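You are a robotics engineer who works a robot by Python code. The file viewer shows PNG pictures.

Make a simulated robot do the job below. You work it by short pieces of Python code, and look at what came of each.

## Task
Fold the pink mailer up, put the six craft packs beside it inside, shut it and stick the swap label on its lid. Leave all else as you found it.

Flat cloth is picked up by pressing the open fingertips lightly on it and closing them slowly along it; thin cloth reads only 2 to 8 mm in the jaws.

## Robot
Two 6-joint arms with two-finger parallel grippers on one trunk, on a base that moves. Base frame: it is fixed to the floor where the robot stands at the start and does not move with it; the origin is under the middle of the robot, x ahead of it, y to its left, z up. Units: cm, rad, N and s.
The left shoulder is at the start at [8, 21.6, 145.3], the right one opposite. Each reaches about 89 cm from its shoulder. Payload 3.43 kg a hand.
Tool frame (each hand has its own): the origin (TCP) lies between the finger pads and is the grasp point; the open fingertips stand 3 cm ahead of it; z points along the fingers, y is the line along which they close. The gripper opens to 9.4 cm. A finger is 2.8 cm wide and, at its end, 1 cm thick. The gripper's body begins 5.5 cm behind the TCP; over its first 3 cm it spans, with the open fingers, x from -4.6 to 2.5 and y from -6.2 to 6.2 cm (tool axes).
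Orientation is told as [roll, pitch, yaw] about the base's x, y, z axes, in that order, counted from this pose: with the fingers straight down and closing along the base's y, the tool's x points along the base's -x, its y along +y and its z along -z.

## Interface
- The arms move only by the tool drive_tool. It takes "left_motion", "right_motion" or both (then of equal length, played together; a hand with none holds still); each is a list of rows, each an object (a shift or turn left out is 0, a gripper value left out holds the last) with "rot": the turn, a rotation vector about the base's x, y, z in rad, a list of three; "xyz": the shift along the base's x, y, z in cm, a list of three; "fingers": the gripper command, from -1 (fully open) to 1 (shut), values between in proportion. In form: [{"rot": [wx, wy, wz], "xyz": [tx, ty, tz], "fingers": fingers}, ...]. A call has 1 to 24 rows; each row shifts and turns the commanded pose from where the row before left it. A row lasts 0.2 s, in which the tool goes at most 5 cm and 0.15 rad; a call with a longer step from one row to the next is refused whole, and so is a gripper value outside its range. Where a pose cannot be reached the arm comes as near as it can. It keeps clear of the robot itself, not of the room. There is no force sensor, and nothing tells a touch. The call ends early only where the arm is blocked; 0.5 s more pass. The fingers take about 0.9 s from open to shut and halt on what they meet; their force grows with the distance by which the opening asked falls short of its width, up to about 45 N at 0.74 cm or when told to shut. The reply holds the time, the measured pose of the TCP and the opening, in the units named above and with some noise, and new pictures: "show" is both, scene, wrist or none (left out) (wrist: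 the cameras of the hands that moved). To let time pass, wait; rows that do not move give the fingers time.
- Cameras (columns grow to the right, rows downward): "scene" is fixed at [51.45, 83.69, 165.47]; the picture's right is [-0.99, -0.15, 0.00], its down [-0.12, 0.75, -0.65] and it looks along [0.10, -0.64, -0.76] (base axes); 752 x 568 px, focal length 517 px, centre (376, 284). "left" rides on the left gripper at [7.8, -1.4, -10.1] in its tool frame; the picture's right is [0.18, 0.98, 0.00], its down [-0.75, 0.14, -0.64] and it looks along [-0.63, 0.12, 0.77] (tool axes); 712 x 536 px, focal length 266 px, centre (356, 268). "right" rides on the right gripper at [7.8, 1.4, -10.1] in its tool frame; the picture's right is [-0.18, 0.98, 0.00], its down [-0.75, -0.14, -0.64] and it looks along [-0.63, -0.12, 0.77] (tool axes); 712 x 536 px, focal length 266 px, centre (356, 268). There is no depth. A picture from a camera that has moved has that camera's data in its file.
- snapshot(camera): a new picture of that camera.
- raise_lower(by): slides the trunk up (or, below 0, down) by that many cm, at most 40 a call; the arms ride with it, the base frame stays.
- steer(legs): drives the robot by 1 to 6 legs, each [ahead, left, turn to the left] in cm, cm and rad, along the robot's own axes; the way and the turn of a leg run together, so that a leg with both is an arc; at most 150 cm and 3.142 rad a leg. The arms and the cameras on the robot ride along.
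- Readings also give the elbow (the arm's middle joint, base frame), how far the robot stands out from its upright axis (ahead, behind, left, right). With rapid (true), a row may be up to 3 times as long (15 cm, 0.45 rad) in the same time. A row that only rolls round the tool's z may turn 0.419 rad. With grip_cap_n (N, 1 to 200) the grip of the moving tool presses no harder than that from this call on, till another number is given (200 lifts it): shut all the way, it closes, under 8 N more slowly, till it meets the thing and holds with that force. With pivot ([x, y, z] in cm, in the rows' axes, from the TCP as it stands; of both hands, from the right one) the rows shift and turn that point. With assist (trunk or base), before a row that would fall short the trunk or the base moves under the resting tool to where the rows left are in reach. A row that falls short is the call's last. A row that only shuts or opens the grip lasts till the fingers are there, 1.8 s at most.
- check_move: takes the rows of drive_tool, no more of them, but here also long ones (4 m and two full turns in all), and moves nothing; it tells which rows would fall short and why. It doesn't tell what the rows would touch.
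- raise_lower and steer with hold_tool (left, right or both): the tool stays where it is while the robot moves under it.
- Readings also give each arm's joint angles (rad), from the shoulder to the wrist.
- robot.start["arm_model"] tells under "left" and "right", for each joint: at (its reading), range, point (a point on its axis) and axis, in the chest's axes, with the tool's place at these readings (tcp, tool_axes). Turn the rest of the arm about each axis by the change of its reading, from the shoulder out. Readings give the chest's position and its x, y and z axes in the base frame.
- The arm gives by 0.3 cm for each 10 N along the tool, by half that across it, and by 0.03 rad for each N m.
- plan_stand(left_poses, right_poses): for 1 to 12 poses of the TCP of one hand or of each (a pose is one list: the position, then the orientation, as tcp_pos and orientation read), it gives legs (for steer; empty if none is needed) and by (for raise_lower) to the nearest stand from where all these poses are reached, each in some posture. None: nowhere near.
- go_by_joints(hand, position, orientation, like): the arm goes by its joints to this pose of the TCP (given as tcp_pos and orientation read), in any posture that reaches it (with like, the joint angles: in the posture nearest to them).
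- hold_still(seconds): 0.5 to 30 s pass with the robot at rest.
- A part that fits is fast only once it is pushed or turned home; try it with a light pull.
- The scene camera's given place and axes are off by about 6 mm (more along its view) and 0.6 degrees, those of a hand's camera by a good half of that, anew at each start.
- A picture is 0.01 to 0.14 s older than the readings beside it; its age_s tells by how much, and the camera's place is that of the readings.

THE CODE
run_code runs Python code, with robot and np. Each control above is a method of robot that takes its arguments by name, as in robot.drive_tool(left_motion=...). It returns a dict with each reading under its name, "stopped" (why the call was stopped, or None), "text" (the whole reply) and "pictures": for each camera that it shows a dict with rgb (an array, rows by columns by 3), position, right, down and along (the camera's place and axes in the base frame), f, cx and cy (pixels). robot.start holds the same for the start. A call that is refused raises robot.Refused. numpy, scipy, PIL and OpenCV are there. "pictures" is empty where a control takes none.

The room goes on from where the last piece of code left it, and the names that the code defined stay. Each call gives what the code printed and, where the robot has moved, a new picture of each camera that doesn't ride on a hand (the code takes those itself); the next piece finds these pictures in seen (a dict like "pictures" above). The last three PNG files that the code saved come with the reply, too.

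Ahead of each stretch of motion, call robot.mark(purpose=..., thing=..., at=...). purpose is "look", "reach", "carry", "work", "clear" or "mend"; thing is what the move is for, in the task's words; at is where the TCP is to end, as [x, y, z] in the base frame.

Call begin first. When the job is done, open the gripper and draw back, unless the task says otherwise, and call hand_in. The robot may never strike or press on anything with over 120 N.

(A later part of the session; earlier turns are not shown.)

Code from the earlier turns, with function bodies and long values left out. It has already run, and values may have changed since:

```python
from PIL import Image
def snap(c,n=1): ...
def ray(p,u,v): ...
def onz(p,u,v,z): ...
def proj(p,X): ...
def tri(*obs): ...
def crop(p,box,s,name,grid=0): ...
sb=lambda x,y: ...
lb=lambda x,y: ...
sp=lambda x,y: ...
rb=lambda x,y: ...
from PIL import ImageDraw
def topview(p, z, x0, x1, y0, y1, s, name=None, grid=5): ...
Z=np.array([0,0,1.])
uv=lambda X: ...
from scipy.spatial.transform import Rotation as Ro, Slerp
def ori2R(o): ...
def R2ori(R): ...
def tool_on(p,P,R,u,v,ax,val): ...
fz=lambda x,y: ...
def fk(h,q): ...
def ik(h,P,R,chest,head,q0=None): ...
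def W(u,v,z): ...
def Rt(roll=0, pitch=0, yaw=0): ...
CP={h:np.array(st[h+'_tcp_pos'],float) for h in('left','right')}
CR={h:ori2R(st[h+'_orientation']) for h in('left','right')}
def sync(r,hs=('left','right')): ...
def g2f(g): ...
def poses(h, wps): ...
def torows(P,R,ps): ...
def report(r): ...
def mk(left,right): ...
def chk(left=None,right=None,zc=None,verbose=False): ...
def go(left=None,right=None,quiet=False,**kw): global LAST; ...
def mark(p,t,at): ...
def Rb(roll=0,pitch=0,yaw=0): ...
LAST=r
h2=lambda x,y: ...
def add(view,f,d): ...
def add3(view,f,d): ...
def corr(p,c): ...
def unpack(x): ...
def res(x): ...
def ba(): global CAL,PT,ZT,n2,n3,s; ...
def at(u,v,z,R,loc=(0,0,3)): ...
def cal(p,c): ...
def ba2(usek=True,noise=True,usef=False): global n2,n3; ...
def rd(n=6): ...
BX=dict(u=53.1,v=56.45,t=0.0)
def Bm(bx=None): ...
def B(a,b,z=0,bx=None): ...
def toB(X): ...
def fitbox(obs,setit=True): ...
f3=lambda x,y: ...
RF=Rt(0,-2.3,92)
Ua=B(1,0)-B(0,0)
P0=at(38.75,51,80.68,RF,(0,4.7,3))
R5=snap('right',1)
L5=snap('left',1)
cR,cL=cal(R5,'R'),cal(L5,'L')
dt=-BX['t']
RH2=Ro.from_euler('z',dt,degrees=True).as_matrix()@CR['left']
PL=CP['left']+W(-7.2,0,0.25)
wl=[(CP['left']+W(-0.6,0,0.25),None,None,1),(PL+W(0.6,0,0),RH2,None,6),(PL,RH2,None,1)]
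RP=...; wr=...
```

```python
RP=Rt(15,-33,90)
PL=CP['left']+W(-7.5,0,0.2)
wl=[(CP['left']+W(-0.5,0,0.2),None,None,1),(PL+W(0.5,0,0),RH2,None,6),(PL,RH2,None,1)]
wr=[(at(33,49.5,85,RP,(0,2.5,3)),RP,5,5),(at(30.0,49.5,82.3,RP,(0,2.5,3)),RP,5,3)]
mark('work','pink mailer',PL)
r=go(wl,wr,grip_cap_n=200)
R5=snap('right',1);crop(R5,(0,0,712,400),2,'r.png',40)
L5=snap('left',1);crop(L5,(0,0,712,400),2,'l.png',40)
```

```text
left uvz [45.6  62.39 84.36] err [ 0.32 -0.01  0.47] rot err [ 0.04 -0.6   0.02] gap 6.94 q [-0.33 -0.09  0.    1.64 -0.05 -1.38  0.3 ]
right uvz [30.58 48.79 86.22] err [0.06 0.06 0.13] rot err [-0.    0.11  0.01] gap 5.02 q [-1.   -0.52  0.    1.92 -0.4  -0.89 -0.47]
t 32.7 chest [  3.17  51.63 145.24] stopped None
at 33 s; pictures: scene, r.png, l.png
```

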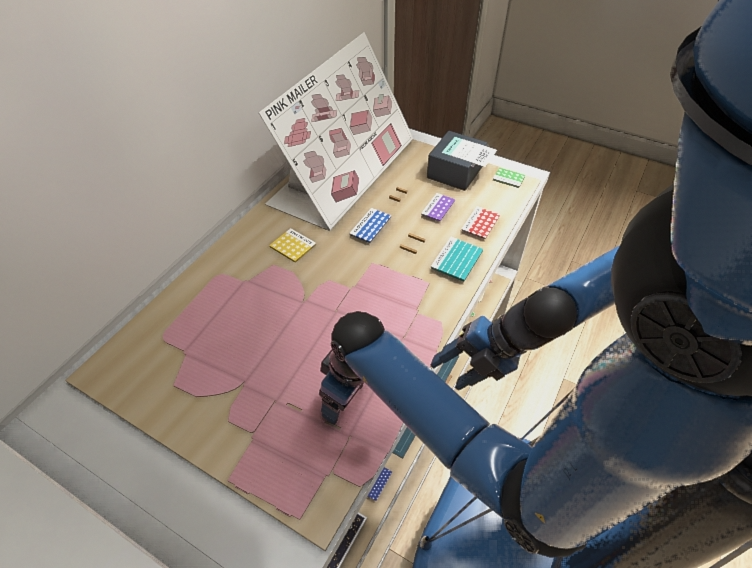

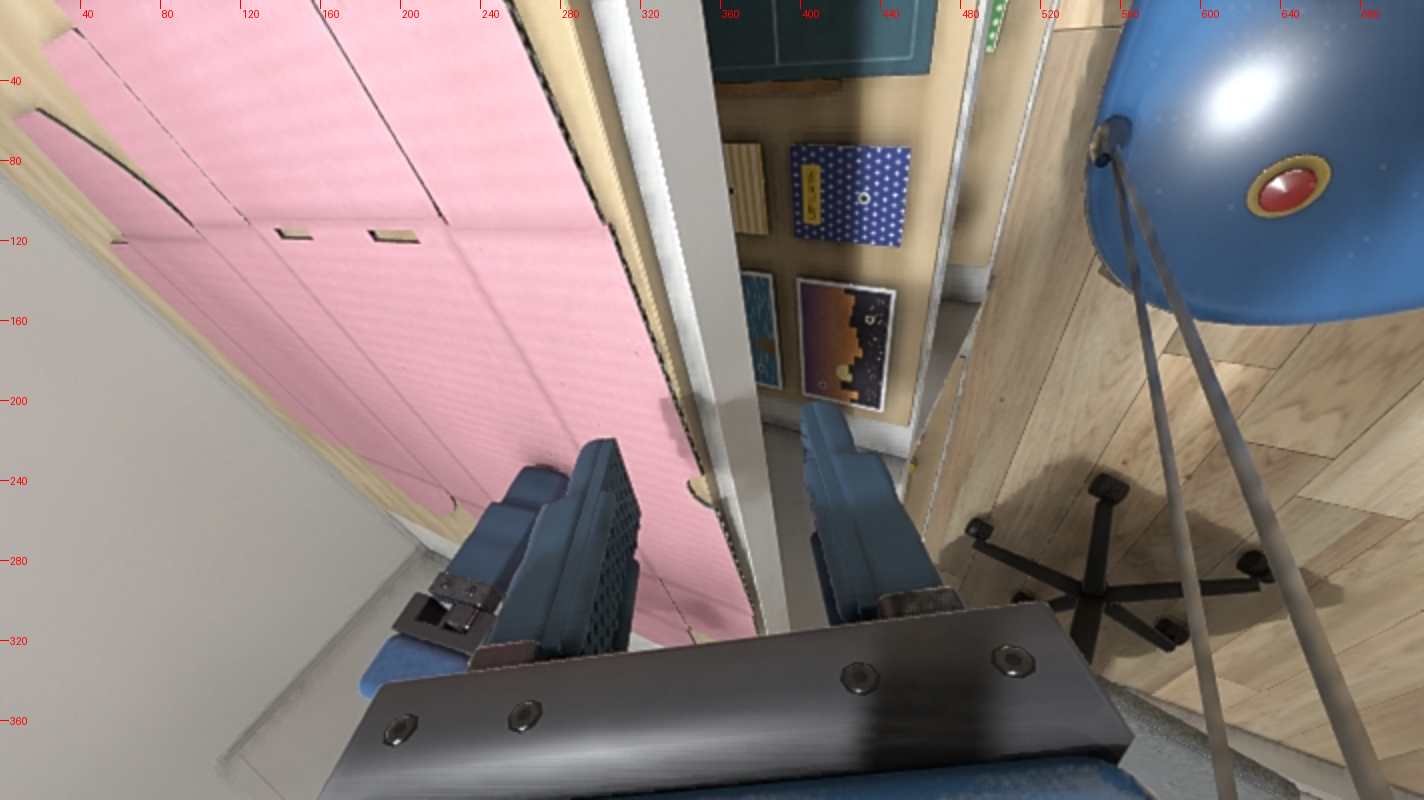

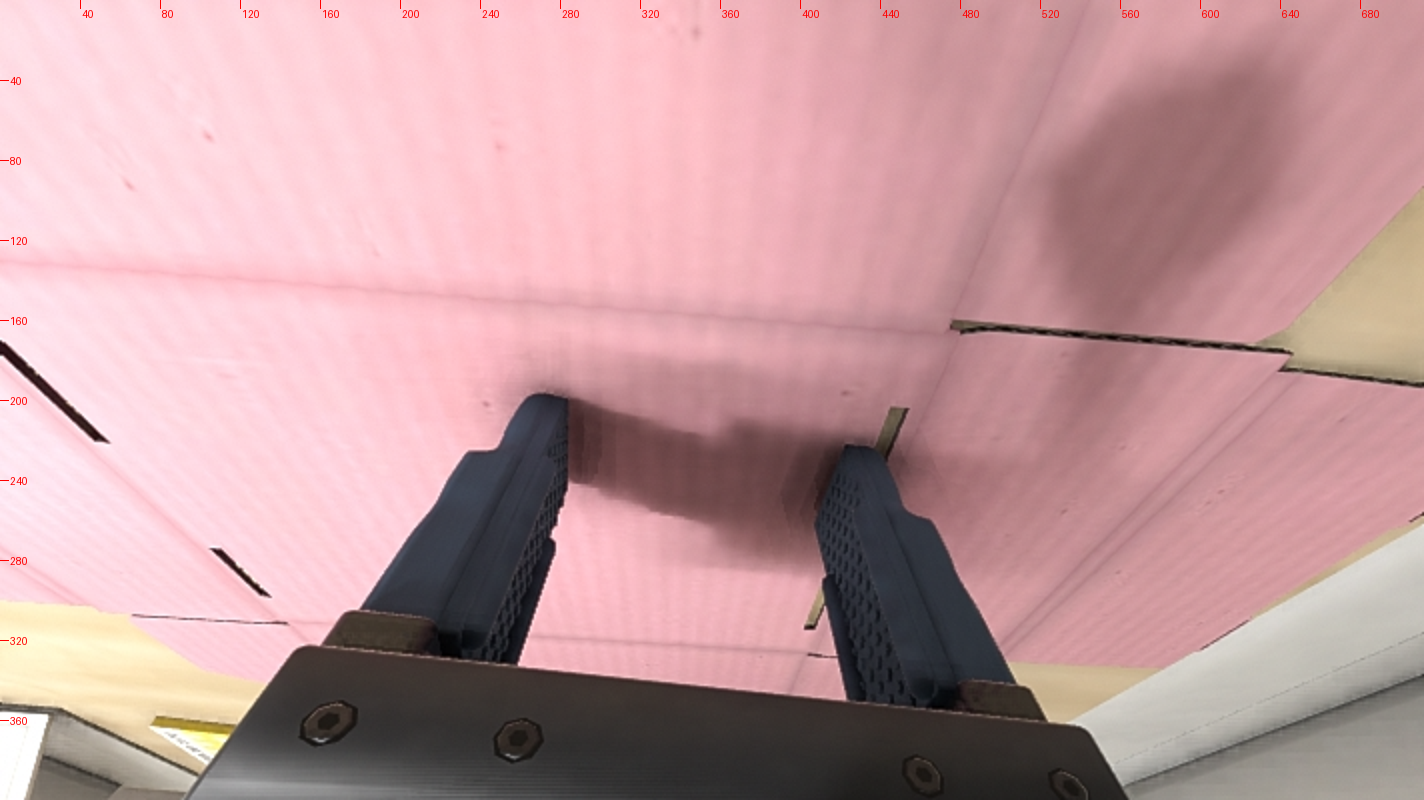

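```python
cR,cL=cal(R5,'R'),cal(L5,'L')
S5=snap('scene',3);cS=cal(S5,'S')
fitbox([(cR,'slRF',h2(394,236)),(cR,'slRB',h2(294,234)),(cR,'FR',h2(446,223)),(cR,'BR',h2(249,223)),(cR,'ftR',h2(610,224)),(cR,'nR',h2(700,476)),(cR,'nL',h2(713,508)),(cL,'FL',h2(953,325)),(cL,'BR',h2(287,623)),(cL,'slRB',h2(240,572)),(cL,'BL',h2(808,655))])
for b in (-11,-5.5,0,11): print(uv(B(-14.68,b)))
print(toB(CP['left']+CR['left']@[0,0,3]))
# wireframe
def panels(f=0,bk=0,lid=0,flap=0,ears=(0,0,0,0),wings=(0,0),sides=(0,0),inner=(0,0)):
    # returns dict of polygons in box frame; ears FR,FL,BR,BL ; wings/sides/inner R,L
    def hinge(p,ax,deg):
        R=Ro.from_rotvec(np.array(ax,float)*np.radians(deg)).as_matrix();T=np.eye(4);T[:3,:3]=R;p=np.array(p,float);T[:3,3]=p-R@p;return T
    ap=lambda T,P:(np.c_[np.array(P,float),np.zeros(len(P)),np.ones(len(P))]@T.T)[:,:3]
    o={'base':ap(np.eye(4),[(-7.5,-11.2),(7.5,-11.2),(7.5,11.2),(-7.5,11.2)])}
    Tf=hinge((-7.5,0,0),(0,1,0),f);Tb=hinge((7.5,0,0),(0,-1,0),bk)
    o['front']=ap(Tf,[(-7.5,-11.05),(-14.68,-11.05),(-14.68,-1.1),(-13.7,0),(-14.68,1.1),(-14.68,11.05),(-7.5,11.05)])
    o['back']=ap(Tb,[(7.5,-11.05),(14.83,-11.05),(14.83,11.05),(7.5,11.05)])
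    Tl=Tb@hinge((14.83,0,0),(0,-1,0),lid);o['lid']=ap(Tl,[(14.83,-10.4),(29.3,-10.4),(29.3,10.4),(14.83,10.4)])
    o['flap']=ap(Tl@hinge((29.3,0,0),(0,-1,0),flap),[(29.3,-10.25),(34.5,-10),(35.7,-8.6),(35.7,8.6),(34.5,10),(29.3,10.25)])
    for i,(sg,n) in enumerate(((-1,'R'),(1,'L'))):
        o['eF'+n]=ap(Tf@hinge((0,sg*11.05,0),(sg,0,0),ears[i]),[(-7.7,sg*11.05),(-7.7,sg*17.5),(-8.1,sg*17.93),(-12.9,sg*17.93),(-14.17,sg*15.45),(-14.45,sg*11.05)])
        o['eB'+n]=ap(Tb@hinge((0,sg*11.05,0),(sg,0,0),ears[2+i]),[(7.7,sg*11.05),(7.7,sg*17.5),(8.1,sg*17.93),(12.85,sg*17.93),(14.17,sg*15.45),(14.45,sg*11.05)])
        o['w'+n]=ap(Tl@hinge((0,sg*10.4,0),(sg,0,0),wings[i]),[(14.9,sg*10.4),(15.6,sg*12.2),(17,sg*14),(19,sg*15.6),(21.03,sg*16.55),(26.1,sg*16.55),(28.8,sg*10.4)])
        Ts=hinge((0,sg*11.2,0),(sg,0,0),sides[i]);o['s'+n]=ap(Ts,[(-7.5,sg*11.2),(-7.5,sg*18.65),(7.5,sg*18.65),(7.5,sg*11.2)])
        Ti=Ts@hinge((0,sg*18.55,0),(sg,0,0),inner[i]/2)@hinge((0,sg*19.1,0),(sg,0,0),inner[i]/2);o['i'+n]=ap(Ti,[(-7.2,sg*19.1),(-6.8,sg*26.3),(6.8,sg*26.3),(7.2,sg*19.1)])
    return o
def overlay(p,name,box=None,sc=2,only=None,**kw):
    box=box or (0,0,p['rgb'].shape[1],p['rgb'].shape[0])
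    im=Image.fromarray(p['rgb']).crop(box).resize((int((box[2]-box[0])*sc),int((box[3]-box[1])*sc)),Image.BICUBIC);d=ImageDraw.Draw(im)
    o,R=Bm()
    for k,P in panels(**kw).items():
        if only and k not in only: continue
        X=o+P@R.T
        for i in range(len(X)):
            seg=X[i]+np.linspace(0,1,12)[:,None]*(X[(i+1)%len(X)]-X[i]);ok=(seg-np.array(p['position']))@np.array(p['along'])>1
            q=(proj(p,seg[ok])-box[:2])*sc
            if len(q)>1: d.line([tuple(t) for t in q],fill=(0,200,0),width=1)
    im.save(name)
overlay(cS,'s.png',(140,240,480,540),4)
```

```text
box [49.81 56.76  3.94] res [-1.  -0.9 -1.5 -1.4 -0.1  0.3 -1.4 -0.9 -0.7  1.4  0.9  0.9  0.6  1.5 -0.3 -0.2  1.8 -2.8  4.3 -2.3  0.4 -2.4]
[35.92 44.78 81.08]
[35.54 50.26 81.08]
[35.17 55.75 81.08]
[34.41 66.72 81.08]
[-3.62  5.87 -0.14]
at 33 s; pictures: s.png
```

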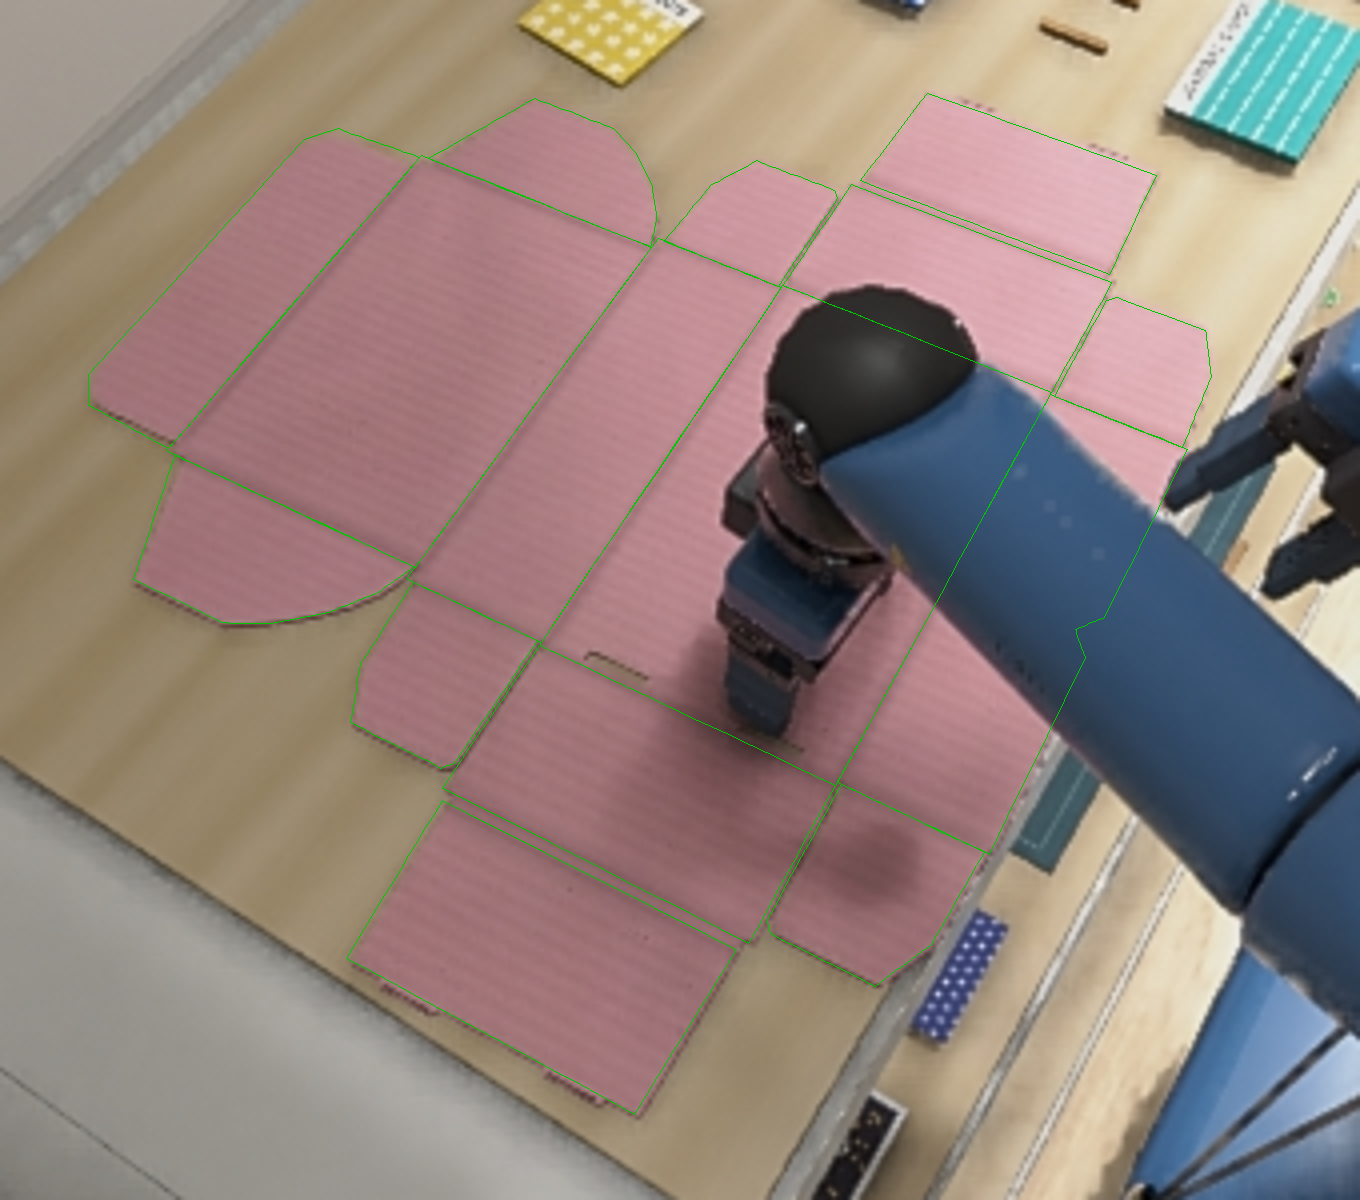

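```python
RHa=Rt(0,-10,4);RHb=Rt(0,-10,-2)
def atB(a,b,z,R,loc=(0,0,3)): return B(a,b,z)-R@np.array(loc,float)
Pa=atB(3.2,3.5,-0.3,RHa)
wl=[(CP['left']+W(1,0,1.2),None,None,1),(Pa+W(-0.8,0,1.3),RHa,None,2),(Pa,RHa,None,2),(Pa+W(-6.0,0,0),RHb,None,6),(Pa+W(-6.5,0,0),RHb,None,1)]
chk(wl)
mark('work','pink mailer',wl[-1][0])
r=go(wl)
R5=snap('right',1);crop(R5,(0,0,712,400),2,'r.png',40)
L5=snap('left',1);crop(L5,(0,0,712,400),2,'l.png',40)
```

```text
left 12 rows; max err 0.0 at 5 qmin [-0.39 -0.06  0.    1.38 -0.07 -1.41  0.29] qmax [-0.32  0.12  0.    1.64 -0.05 -1.34  0.41] maxstep 0.09
every row is in reach
left uvz [46.12 60.44 84.38] err [ 0.38 -0.03  0.65] rot err [-0.43 -0.71  0.33] gap 6.93 q [-0.39 -0.05  0.    1.6  -0.07 -1.37  0.37]
right uvz [30.6  48.8  86.21] err [0.08 0.07 0.12] rot err [-0.    0.11  0.01] gap 5.02 q [-1.   -0.52  0.    1.92 -0.4  -0.89 -0.47]
t 35.5 chest [  3.21  51.64 145.25] stopped None
at 35 s; pictures: scene, r.png, l.png
```

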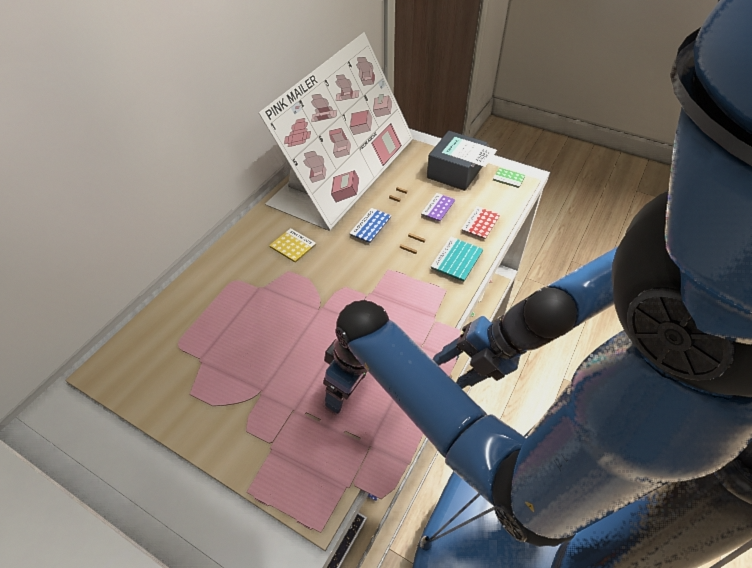

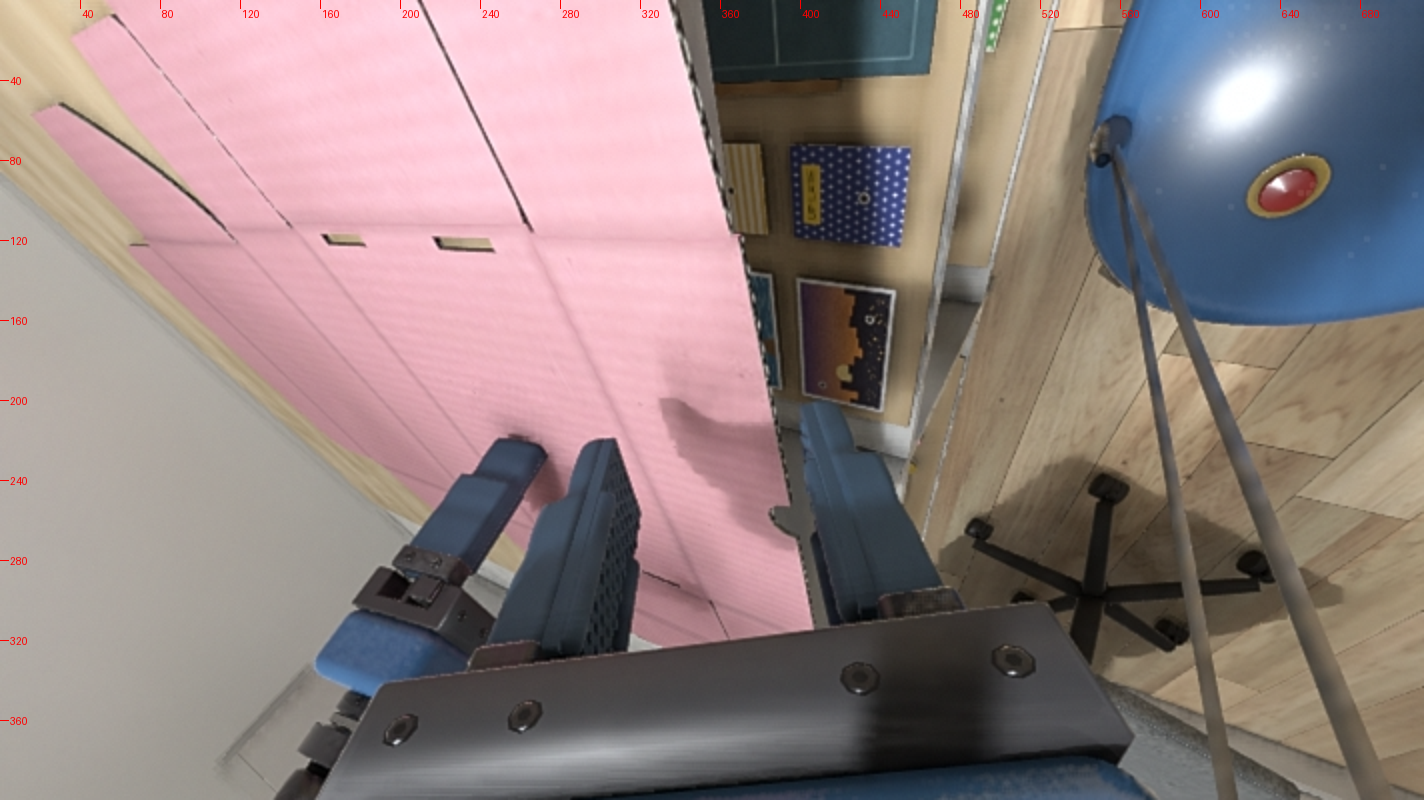

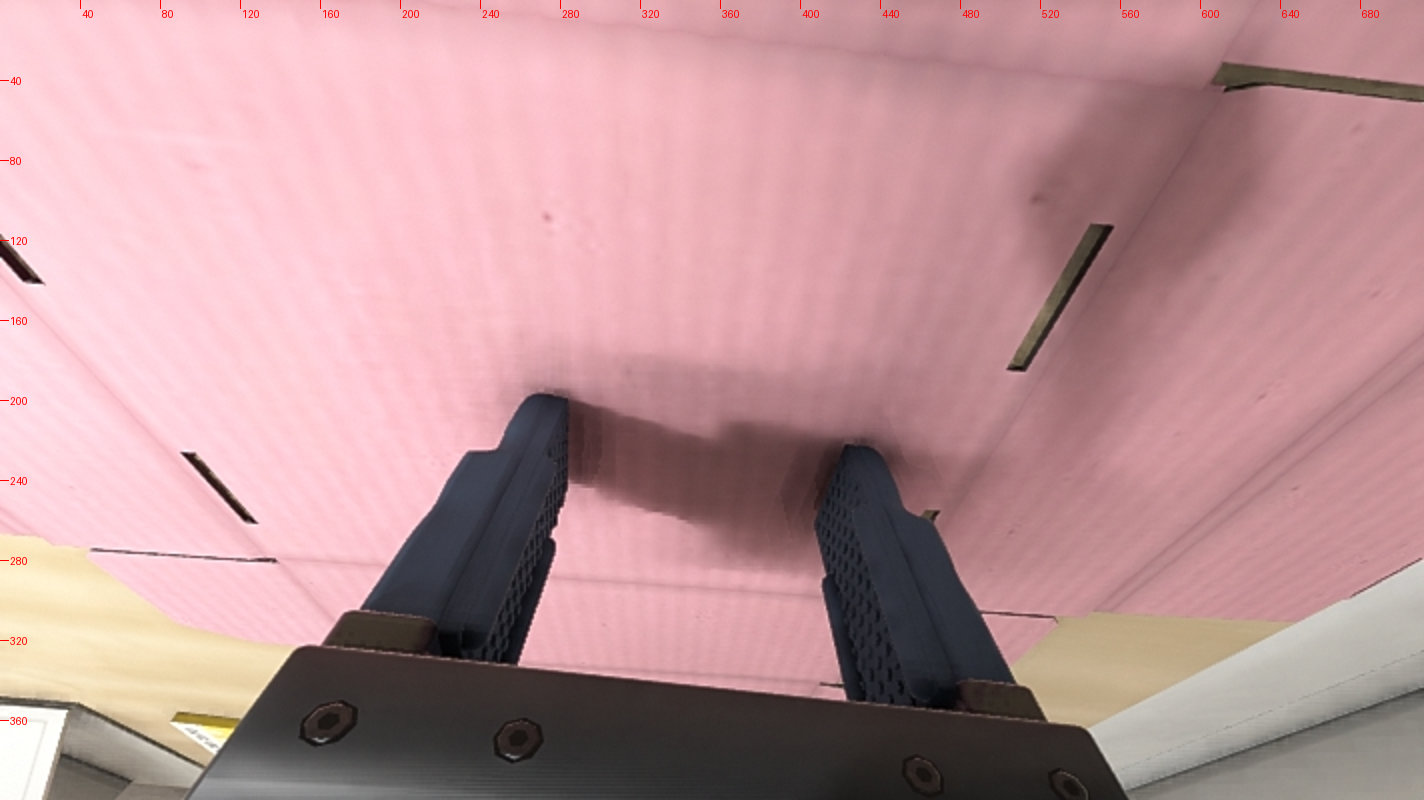

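```python
cR,cL=cal(R5,'R'),cal(L5,'L')
fitbox([(cR,'slRF',h2(464,244)),(cR,'slRB',h2(343,239)),(cR,'FR',h2(531,231)),(cR,'BR',h2(292,227)),(cR,'ftR',h2(740,235)),(cR,'nR',h2(790,508)),(cL,'FL',h2(1217,74)),(cL,'BR',h2(276,560)),(cL,'slRB',h2(219,487)),(cL,'slLF',h2(1060,297))])
for b in (-11,-5.5,0,11): print(uv(B(-14.68,b)))
print(toB(CP['left']+CR['left']@[0,0,3]))
def RB(roll=0,pitch=0,yaw=0): return Ro.from_euler('z',BX['t'],degrees=True).as_matrix()@Rt(roll,pitch,yaw)
loc=(0,2.5,3);b0=-6.8
def fw(a,z,pi,ro=15): R=RB(ro,pi,90);return (atB(-7.5+a,b0,z,R,loc),R,5)
wr=[fw(-8.6,-0.6,-33)+(2,),fw(-6.5,-1.5,-33)+(2,),fw(-5.9,0.1,-33)+(1,),fw(-5.5,1.4,-33)+(1,),fw(-5.0,2.4,-33)+(1,),fw(-4.3,3.3,-31)+(1,),fw(-3.5,4.0,-28)+(1,),fw(-2.6,4.4,-24)+(1,),fw(-1.4,4.7,-18)+(1,),fw(-0.2,4.8,-12)+(1,),fw(1.0,4.8,-7)+(1,),fw(2.2,4.7,-3)+(1,)]
chk(None,wr)
```

```text
box [45.73 56.64  4.08] res [-0.2 -1.5 -0.4 -1.   0.7 -0.6 -0.6 -0.5  1.  -0.4  1.5 -1.4  4.9  0.1 -0.4  1.2  1.3  2.4  0.3  3.9]
[31.87 44.62 81.08]
[31.48 50.11 81.08]
[31.08 55.6  81.08]
[30.3  66.57 81.08]
[ 0.81  3.78 -0.3 ]
right 14 rows; max err 0.0 at 10 qmin [-0.96 -0.52  0.    1.71 -0.37 -1.54 -1.24] qmax [-0.41 -0.04  0.    1.97  0.23 -0.73 -0.55] maxstep 0.15
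every row is in reach
at 35 s; pictures: scene
```

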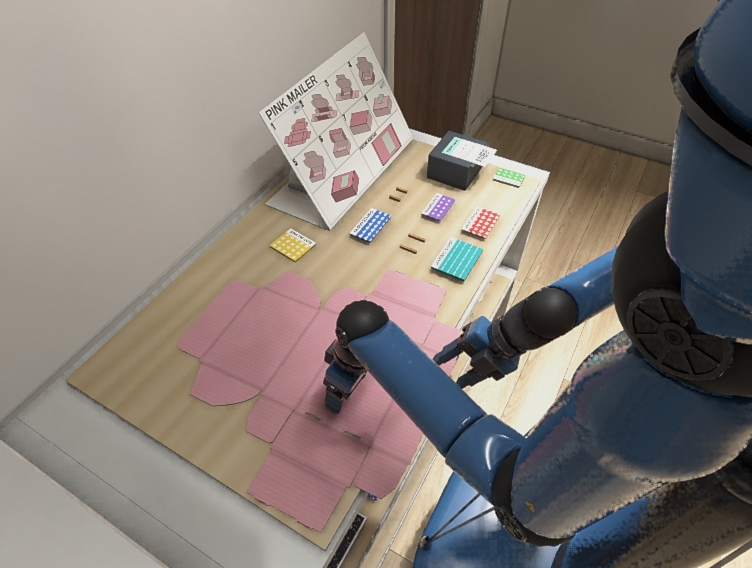

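```python
mark('work','pink mailer front wall',wr[-1][0])
r=go(right=wr)
Ra=snap('right',1);crop(Ra,(0,0,712,400),2,'r0.png',40)
r=go(right=[fw(-2.5,4.0,-3)+(3,)])
R5=snap('right',1);crop(R5,(0,0,712,400),2,'r.png',40)
L5=snap('left',1);crop(L5,(0,0,712,400),2,'l.png',40)
```

```text
left uvz [45.96 60.43 84.34] err [ 0.21 -0.04  0.61] rot err [-0.37 -0.77  0.28] gap 6.94 q [-0.39 -0.05  0.    1.6  -0.07 -1.38  0.37]
right uvz [43.29 48.72 88.86] err [-0.03 -0.16  0.06] rot err [0.18 0.25 0.2 ] gap 5.07 q [-0.4  -0.04  0.    1.72  0.24 -1.55 -1.25]
t 38.7 chest [  3.16  51.63 145.24] stopped None
left uvz [45.96 60.43 84.34] err [ 0.21 -0.04  0.61] rot err [-0.37 -0.77  0.28] gap 6.94 q [-0.39 -0.05  0.    1.6  -0.07 -1.38  0.37]
right uvz [38.72 48.48 88.34] err [ 0.09 -0.05  0.24] rot err [ 0.23 -0.25  0.13] gap 4.99 q [-0.45 -0.16  0.    1.82  0.23 -1.51 -1.2 ]
t 39.8 chest [  3.14  51.62 145.24] stopped None
at 40 s; pictures: scene, r0.png, r.png, l.png
```

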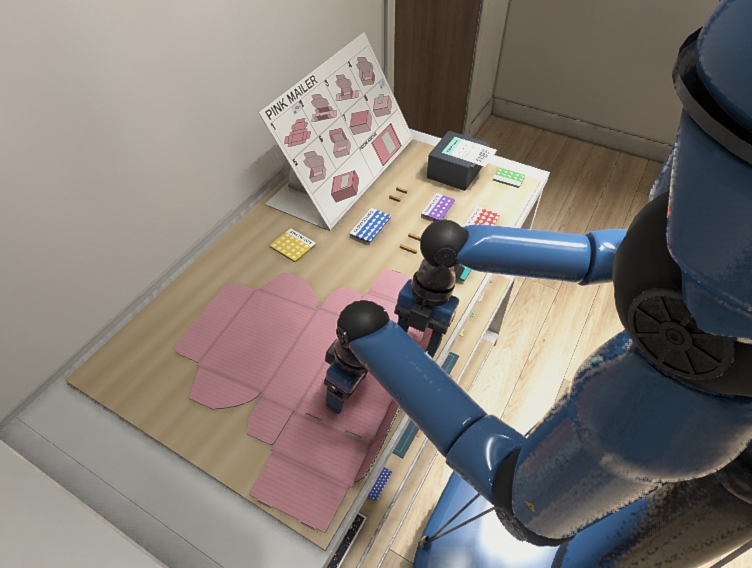

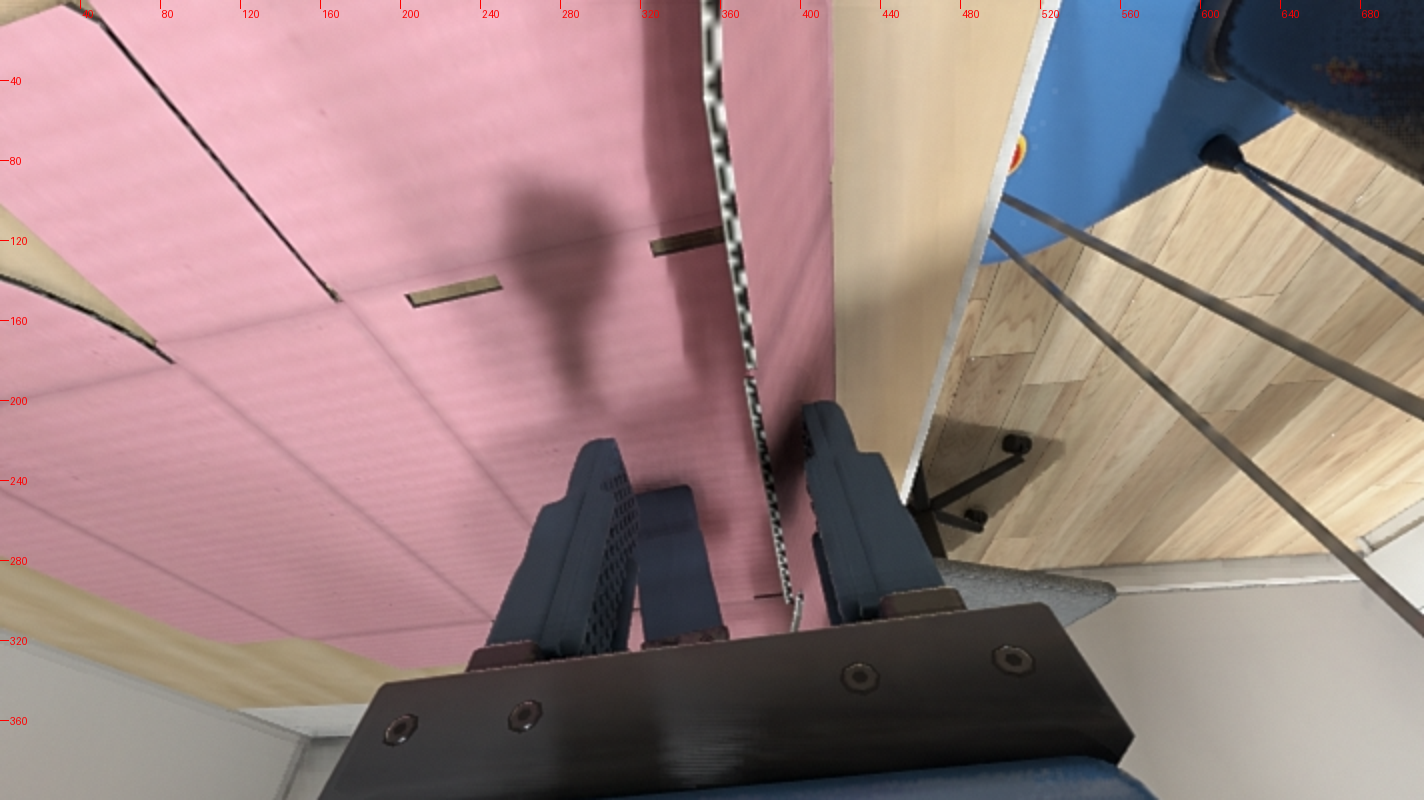

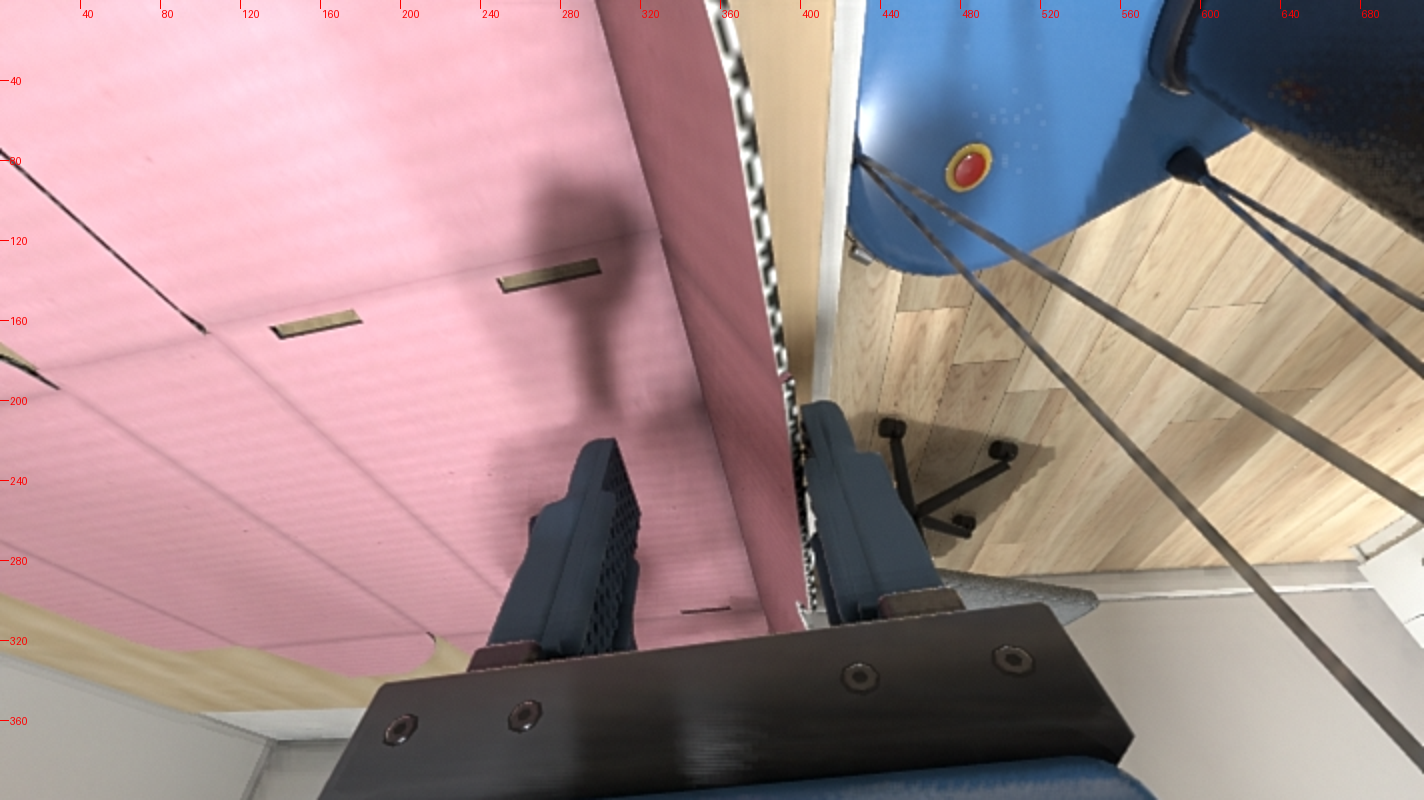

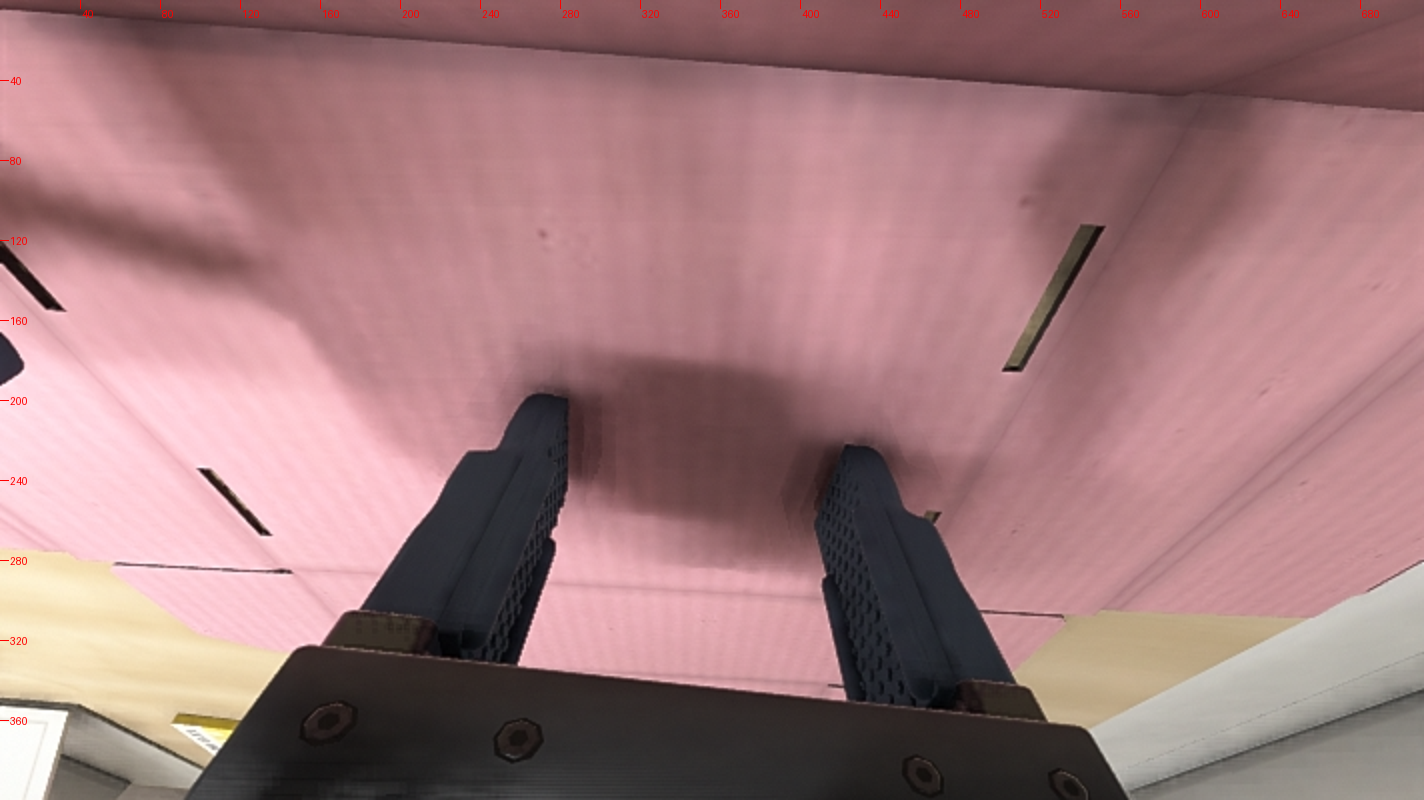

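```python
cR,cL=cal(R5,'R'),cal(L5,'L');cRa=cal(Ra,'R')
fitbox([(cR,'slRF',h2(549,276)),(cR,'slRB',h2(316,324)),(cR,'BR',h2(207,332)),(cR,'lidR',h2(60,388)),(cL,'BR',h2(291,571)),(cL,'slRB',h2(235,501)),(cL,'slLF',h2(1054,298))])
def fitang(p,px,panel,idx,key,lo=0,hi=180,**kw):
    best=[]
    o,R=Bm()
    for a in np.arange(lo,hi,0.5):
        k=dict(kw);k.update(key(a));X=o+R@panels(**k)[panel][idx];best.append((np.linalg.norm(proj(p,X)-np.array(px)),a))
    return min(best)
print(fitang(cRa,h2(745,378),'front',1,lambda a:dict(f=a)),fitang(cR,h2(783,378),'front',1,lambda a:dict(f=a)))
overlay(cR,'r.png',(0,0,712,400),2,f=73);overlay(cRa,'r0.png',(0,0,712,400),2,f=115)
```

```text
box [45.99 56.46  6.35] res [ 0.6 -0.8  0.9  1.   1.7  2.2 -0.5  1.1 -1.4  0.7 -0.3  2.2 -9.3  0.1]
(np.float64(4.892519085308402), np.float64(111.5)) (np.float64(1.0114374154462635), np.float64(68.5))
at 40 s; pictures: r.png, r0.png
```

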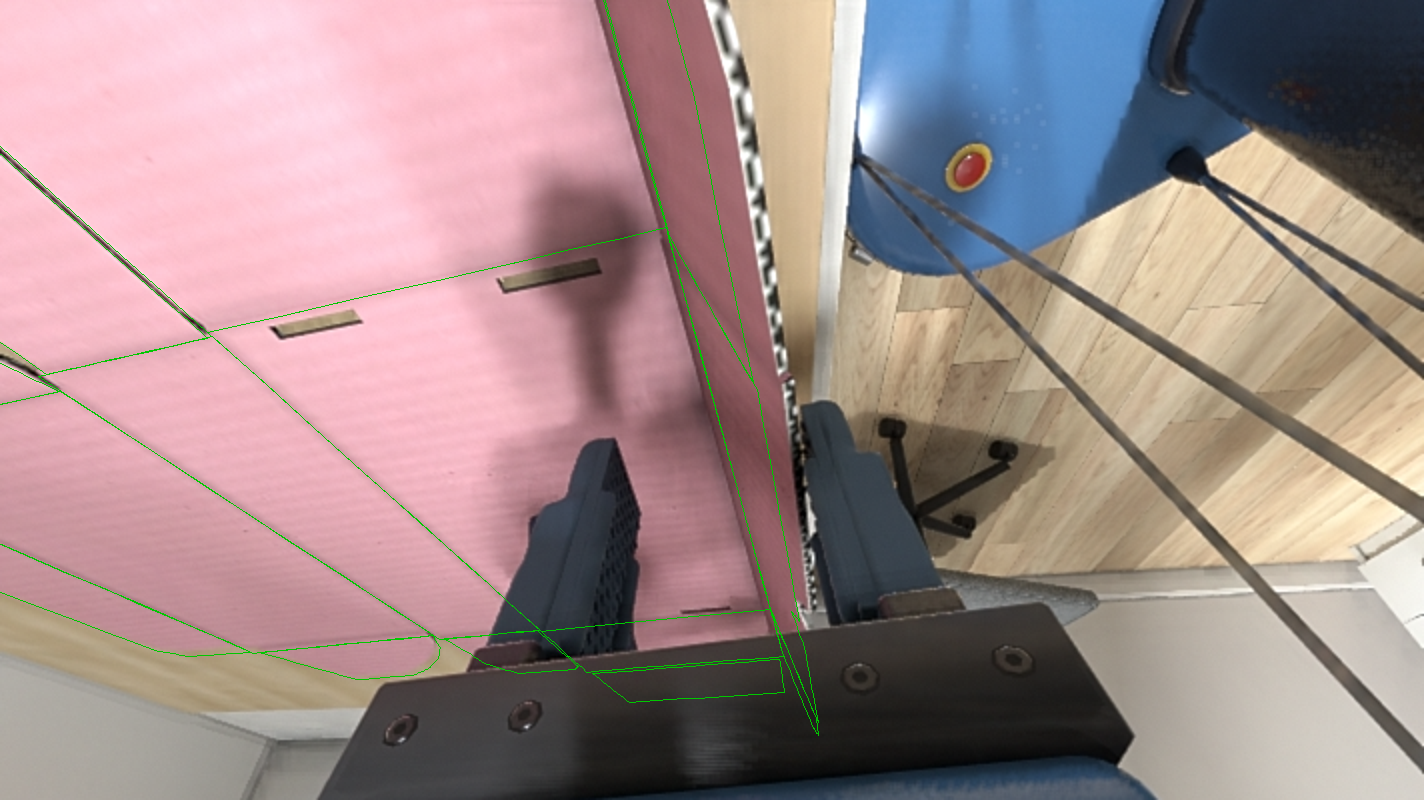

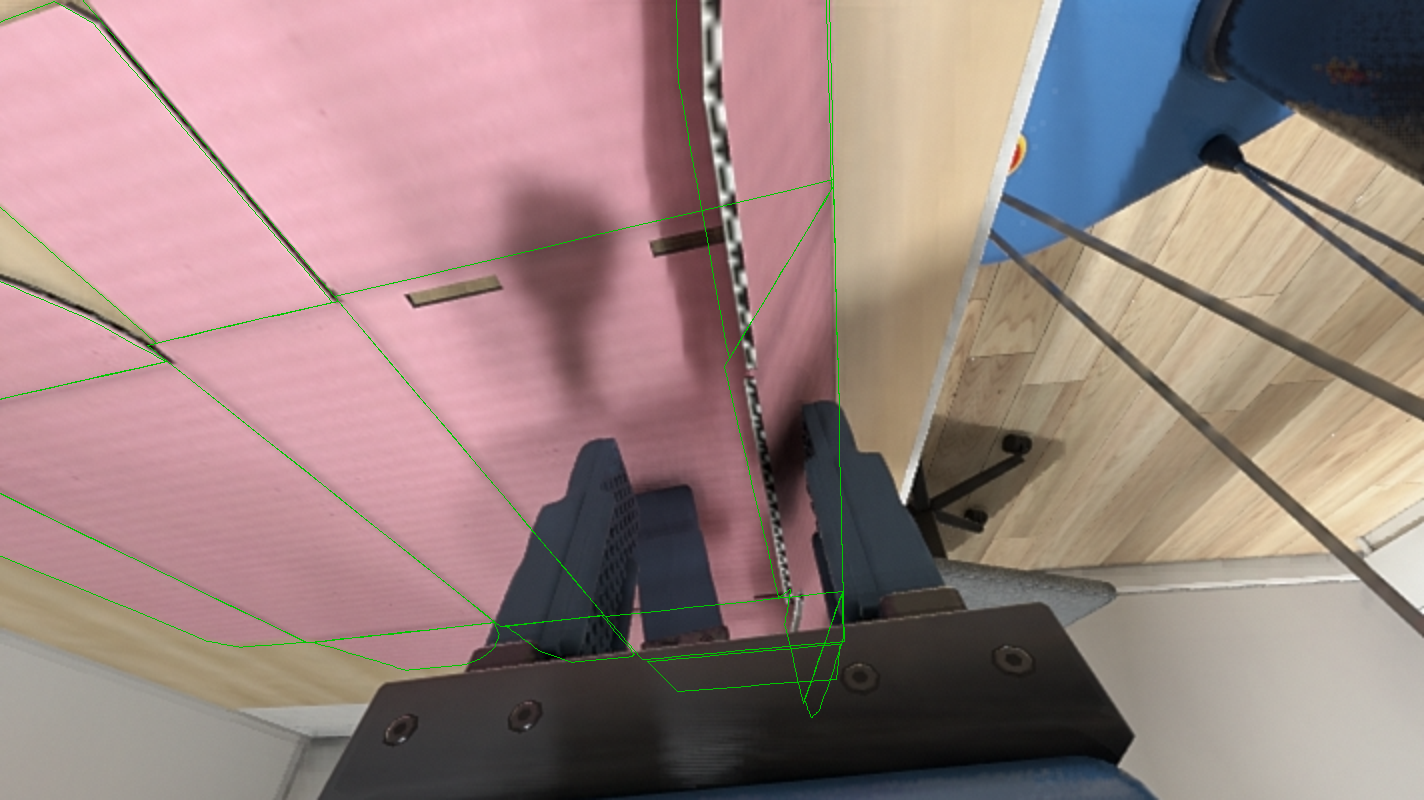

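```python
def meas(h,r=None):
    r=r or LAST;return np.array(r[h+'_tcp_pos']),ori2R(r[h+'_orientation'])
P,R=meas('right')
for x in(-1.36,1.36):
    for z in (3,0.3): print(toB(P+R@[x,2.5,z]))
crop(R5,(360,150,460,320),7,'r.png',20)
```

```text
[-10.38  -4.94   4.58]
[-10.55  -5.64   7.18]
[-10.44  -7.56   3.87]
[-10.61  -8.26   6.47]
at 40 s; pictures: r.png
```

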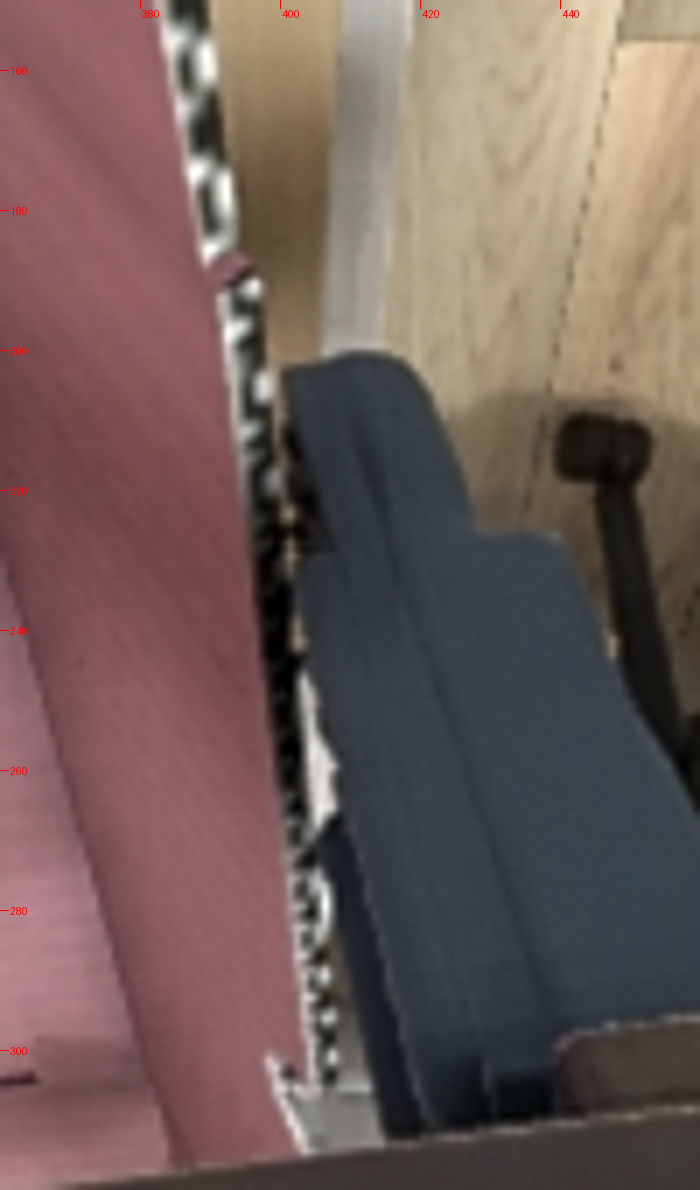

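```python
wr=[fw(0.3,4.9,-3)+(1,),fw(2.3,4.8,-3)+(1,),fw(3.5,4.3,-3)+(1,),fw(4.3,3.7,-3)+(1,),(None,None,None,4)]
chk(None,wr)
mark('work','pink mailer front wall',wr[-2][0])
r=go(right=wr)
Ra=snap('right',1)
R_=RB(15,-3,90)
r=go(right=[fw(2.0,4.7,-3)+(1,),(atB(-8.0,b0,4.3,R_),R_,8.5,3)])
R5=snap('right',1);L5=snap('left',1)
crop(Ra,(0,0,712,400),2,'r0.png',40);crop(R5,(0,0,712,400),2,'r.png',40);crop(L5,(0,0,712,400),2,'l.png',40)
```

```text
right 8 rows; max err 0.0 at 2 qmin [-0.41 -0.07  0.    1.6   0.24 -1.56 -1.32] qmax [-0.37  0.04  0.    1.75  0.24 -1.52 -1.27] maxstep 0.06
every row is in reach
left uvz [45.93 60.44 84.34] err [ 0.19 -0.03  0.61] rot err [-0.37 -0.82  0.45] gap 6.94 q [-0.39 -0.05  0.    1.6  -0.07 -1.37  0.37]
right uvz [45.79 48.76 88.  ] err [-0.19 -0.08  0.2 ] rot err [-0.2   0.94 -0.09] gap 5.06 q [-0.37  0.04  0.    1.61  0.24 -1.54 -1.31]
t 41.5 chest [  3.09  51.81 145.29] stopped None
left uvz [45.93 60.43 84.34] err [ 0.19 -0.04  0.61] rot err [-0.37 -0.71  0.45] gap 6.94 q [-0.39 -0.05  0.    1.6  -0.07 -1.38  0.37]
right uvz [38.73 47.89 88.41] err [ 0.01 -0.14  0.14] rot err [-0.18 -0.18 -0.22] gap 8.46 q [-0.43 -0.16  0.    1.83  0.23 -1.53 -1.25]
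t 42.9 chest [  3.19  51.59 145.19] stopped None
at 43 s; pictures: scene, r0.png, r.png, l.png
```

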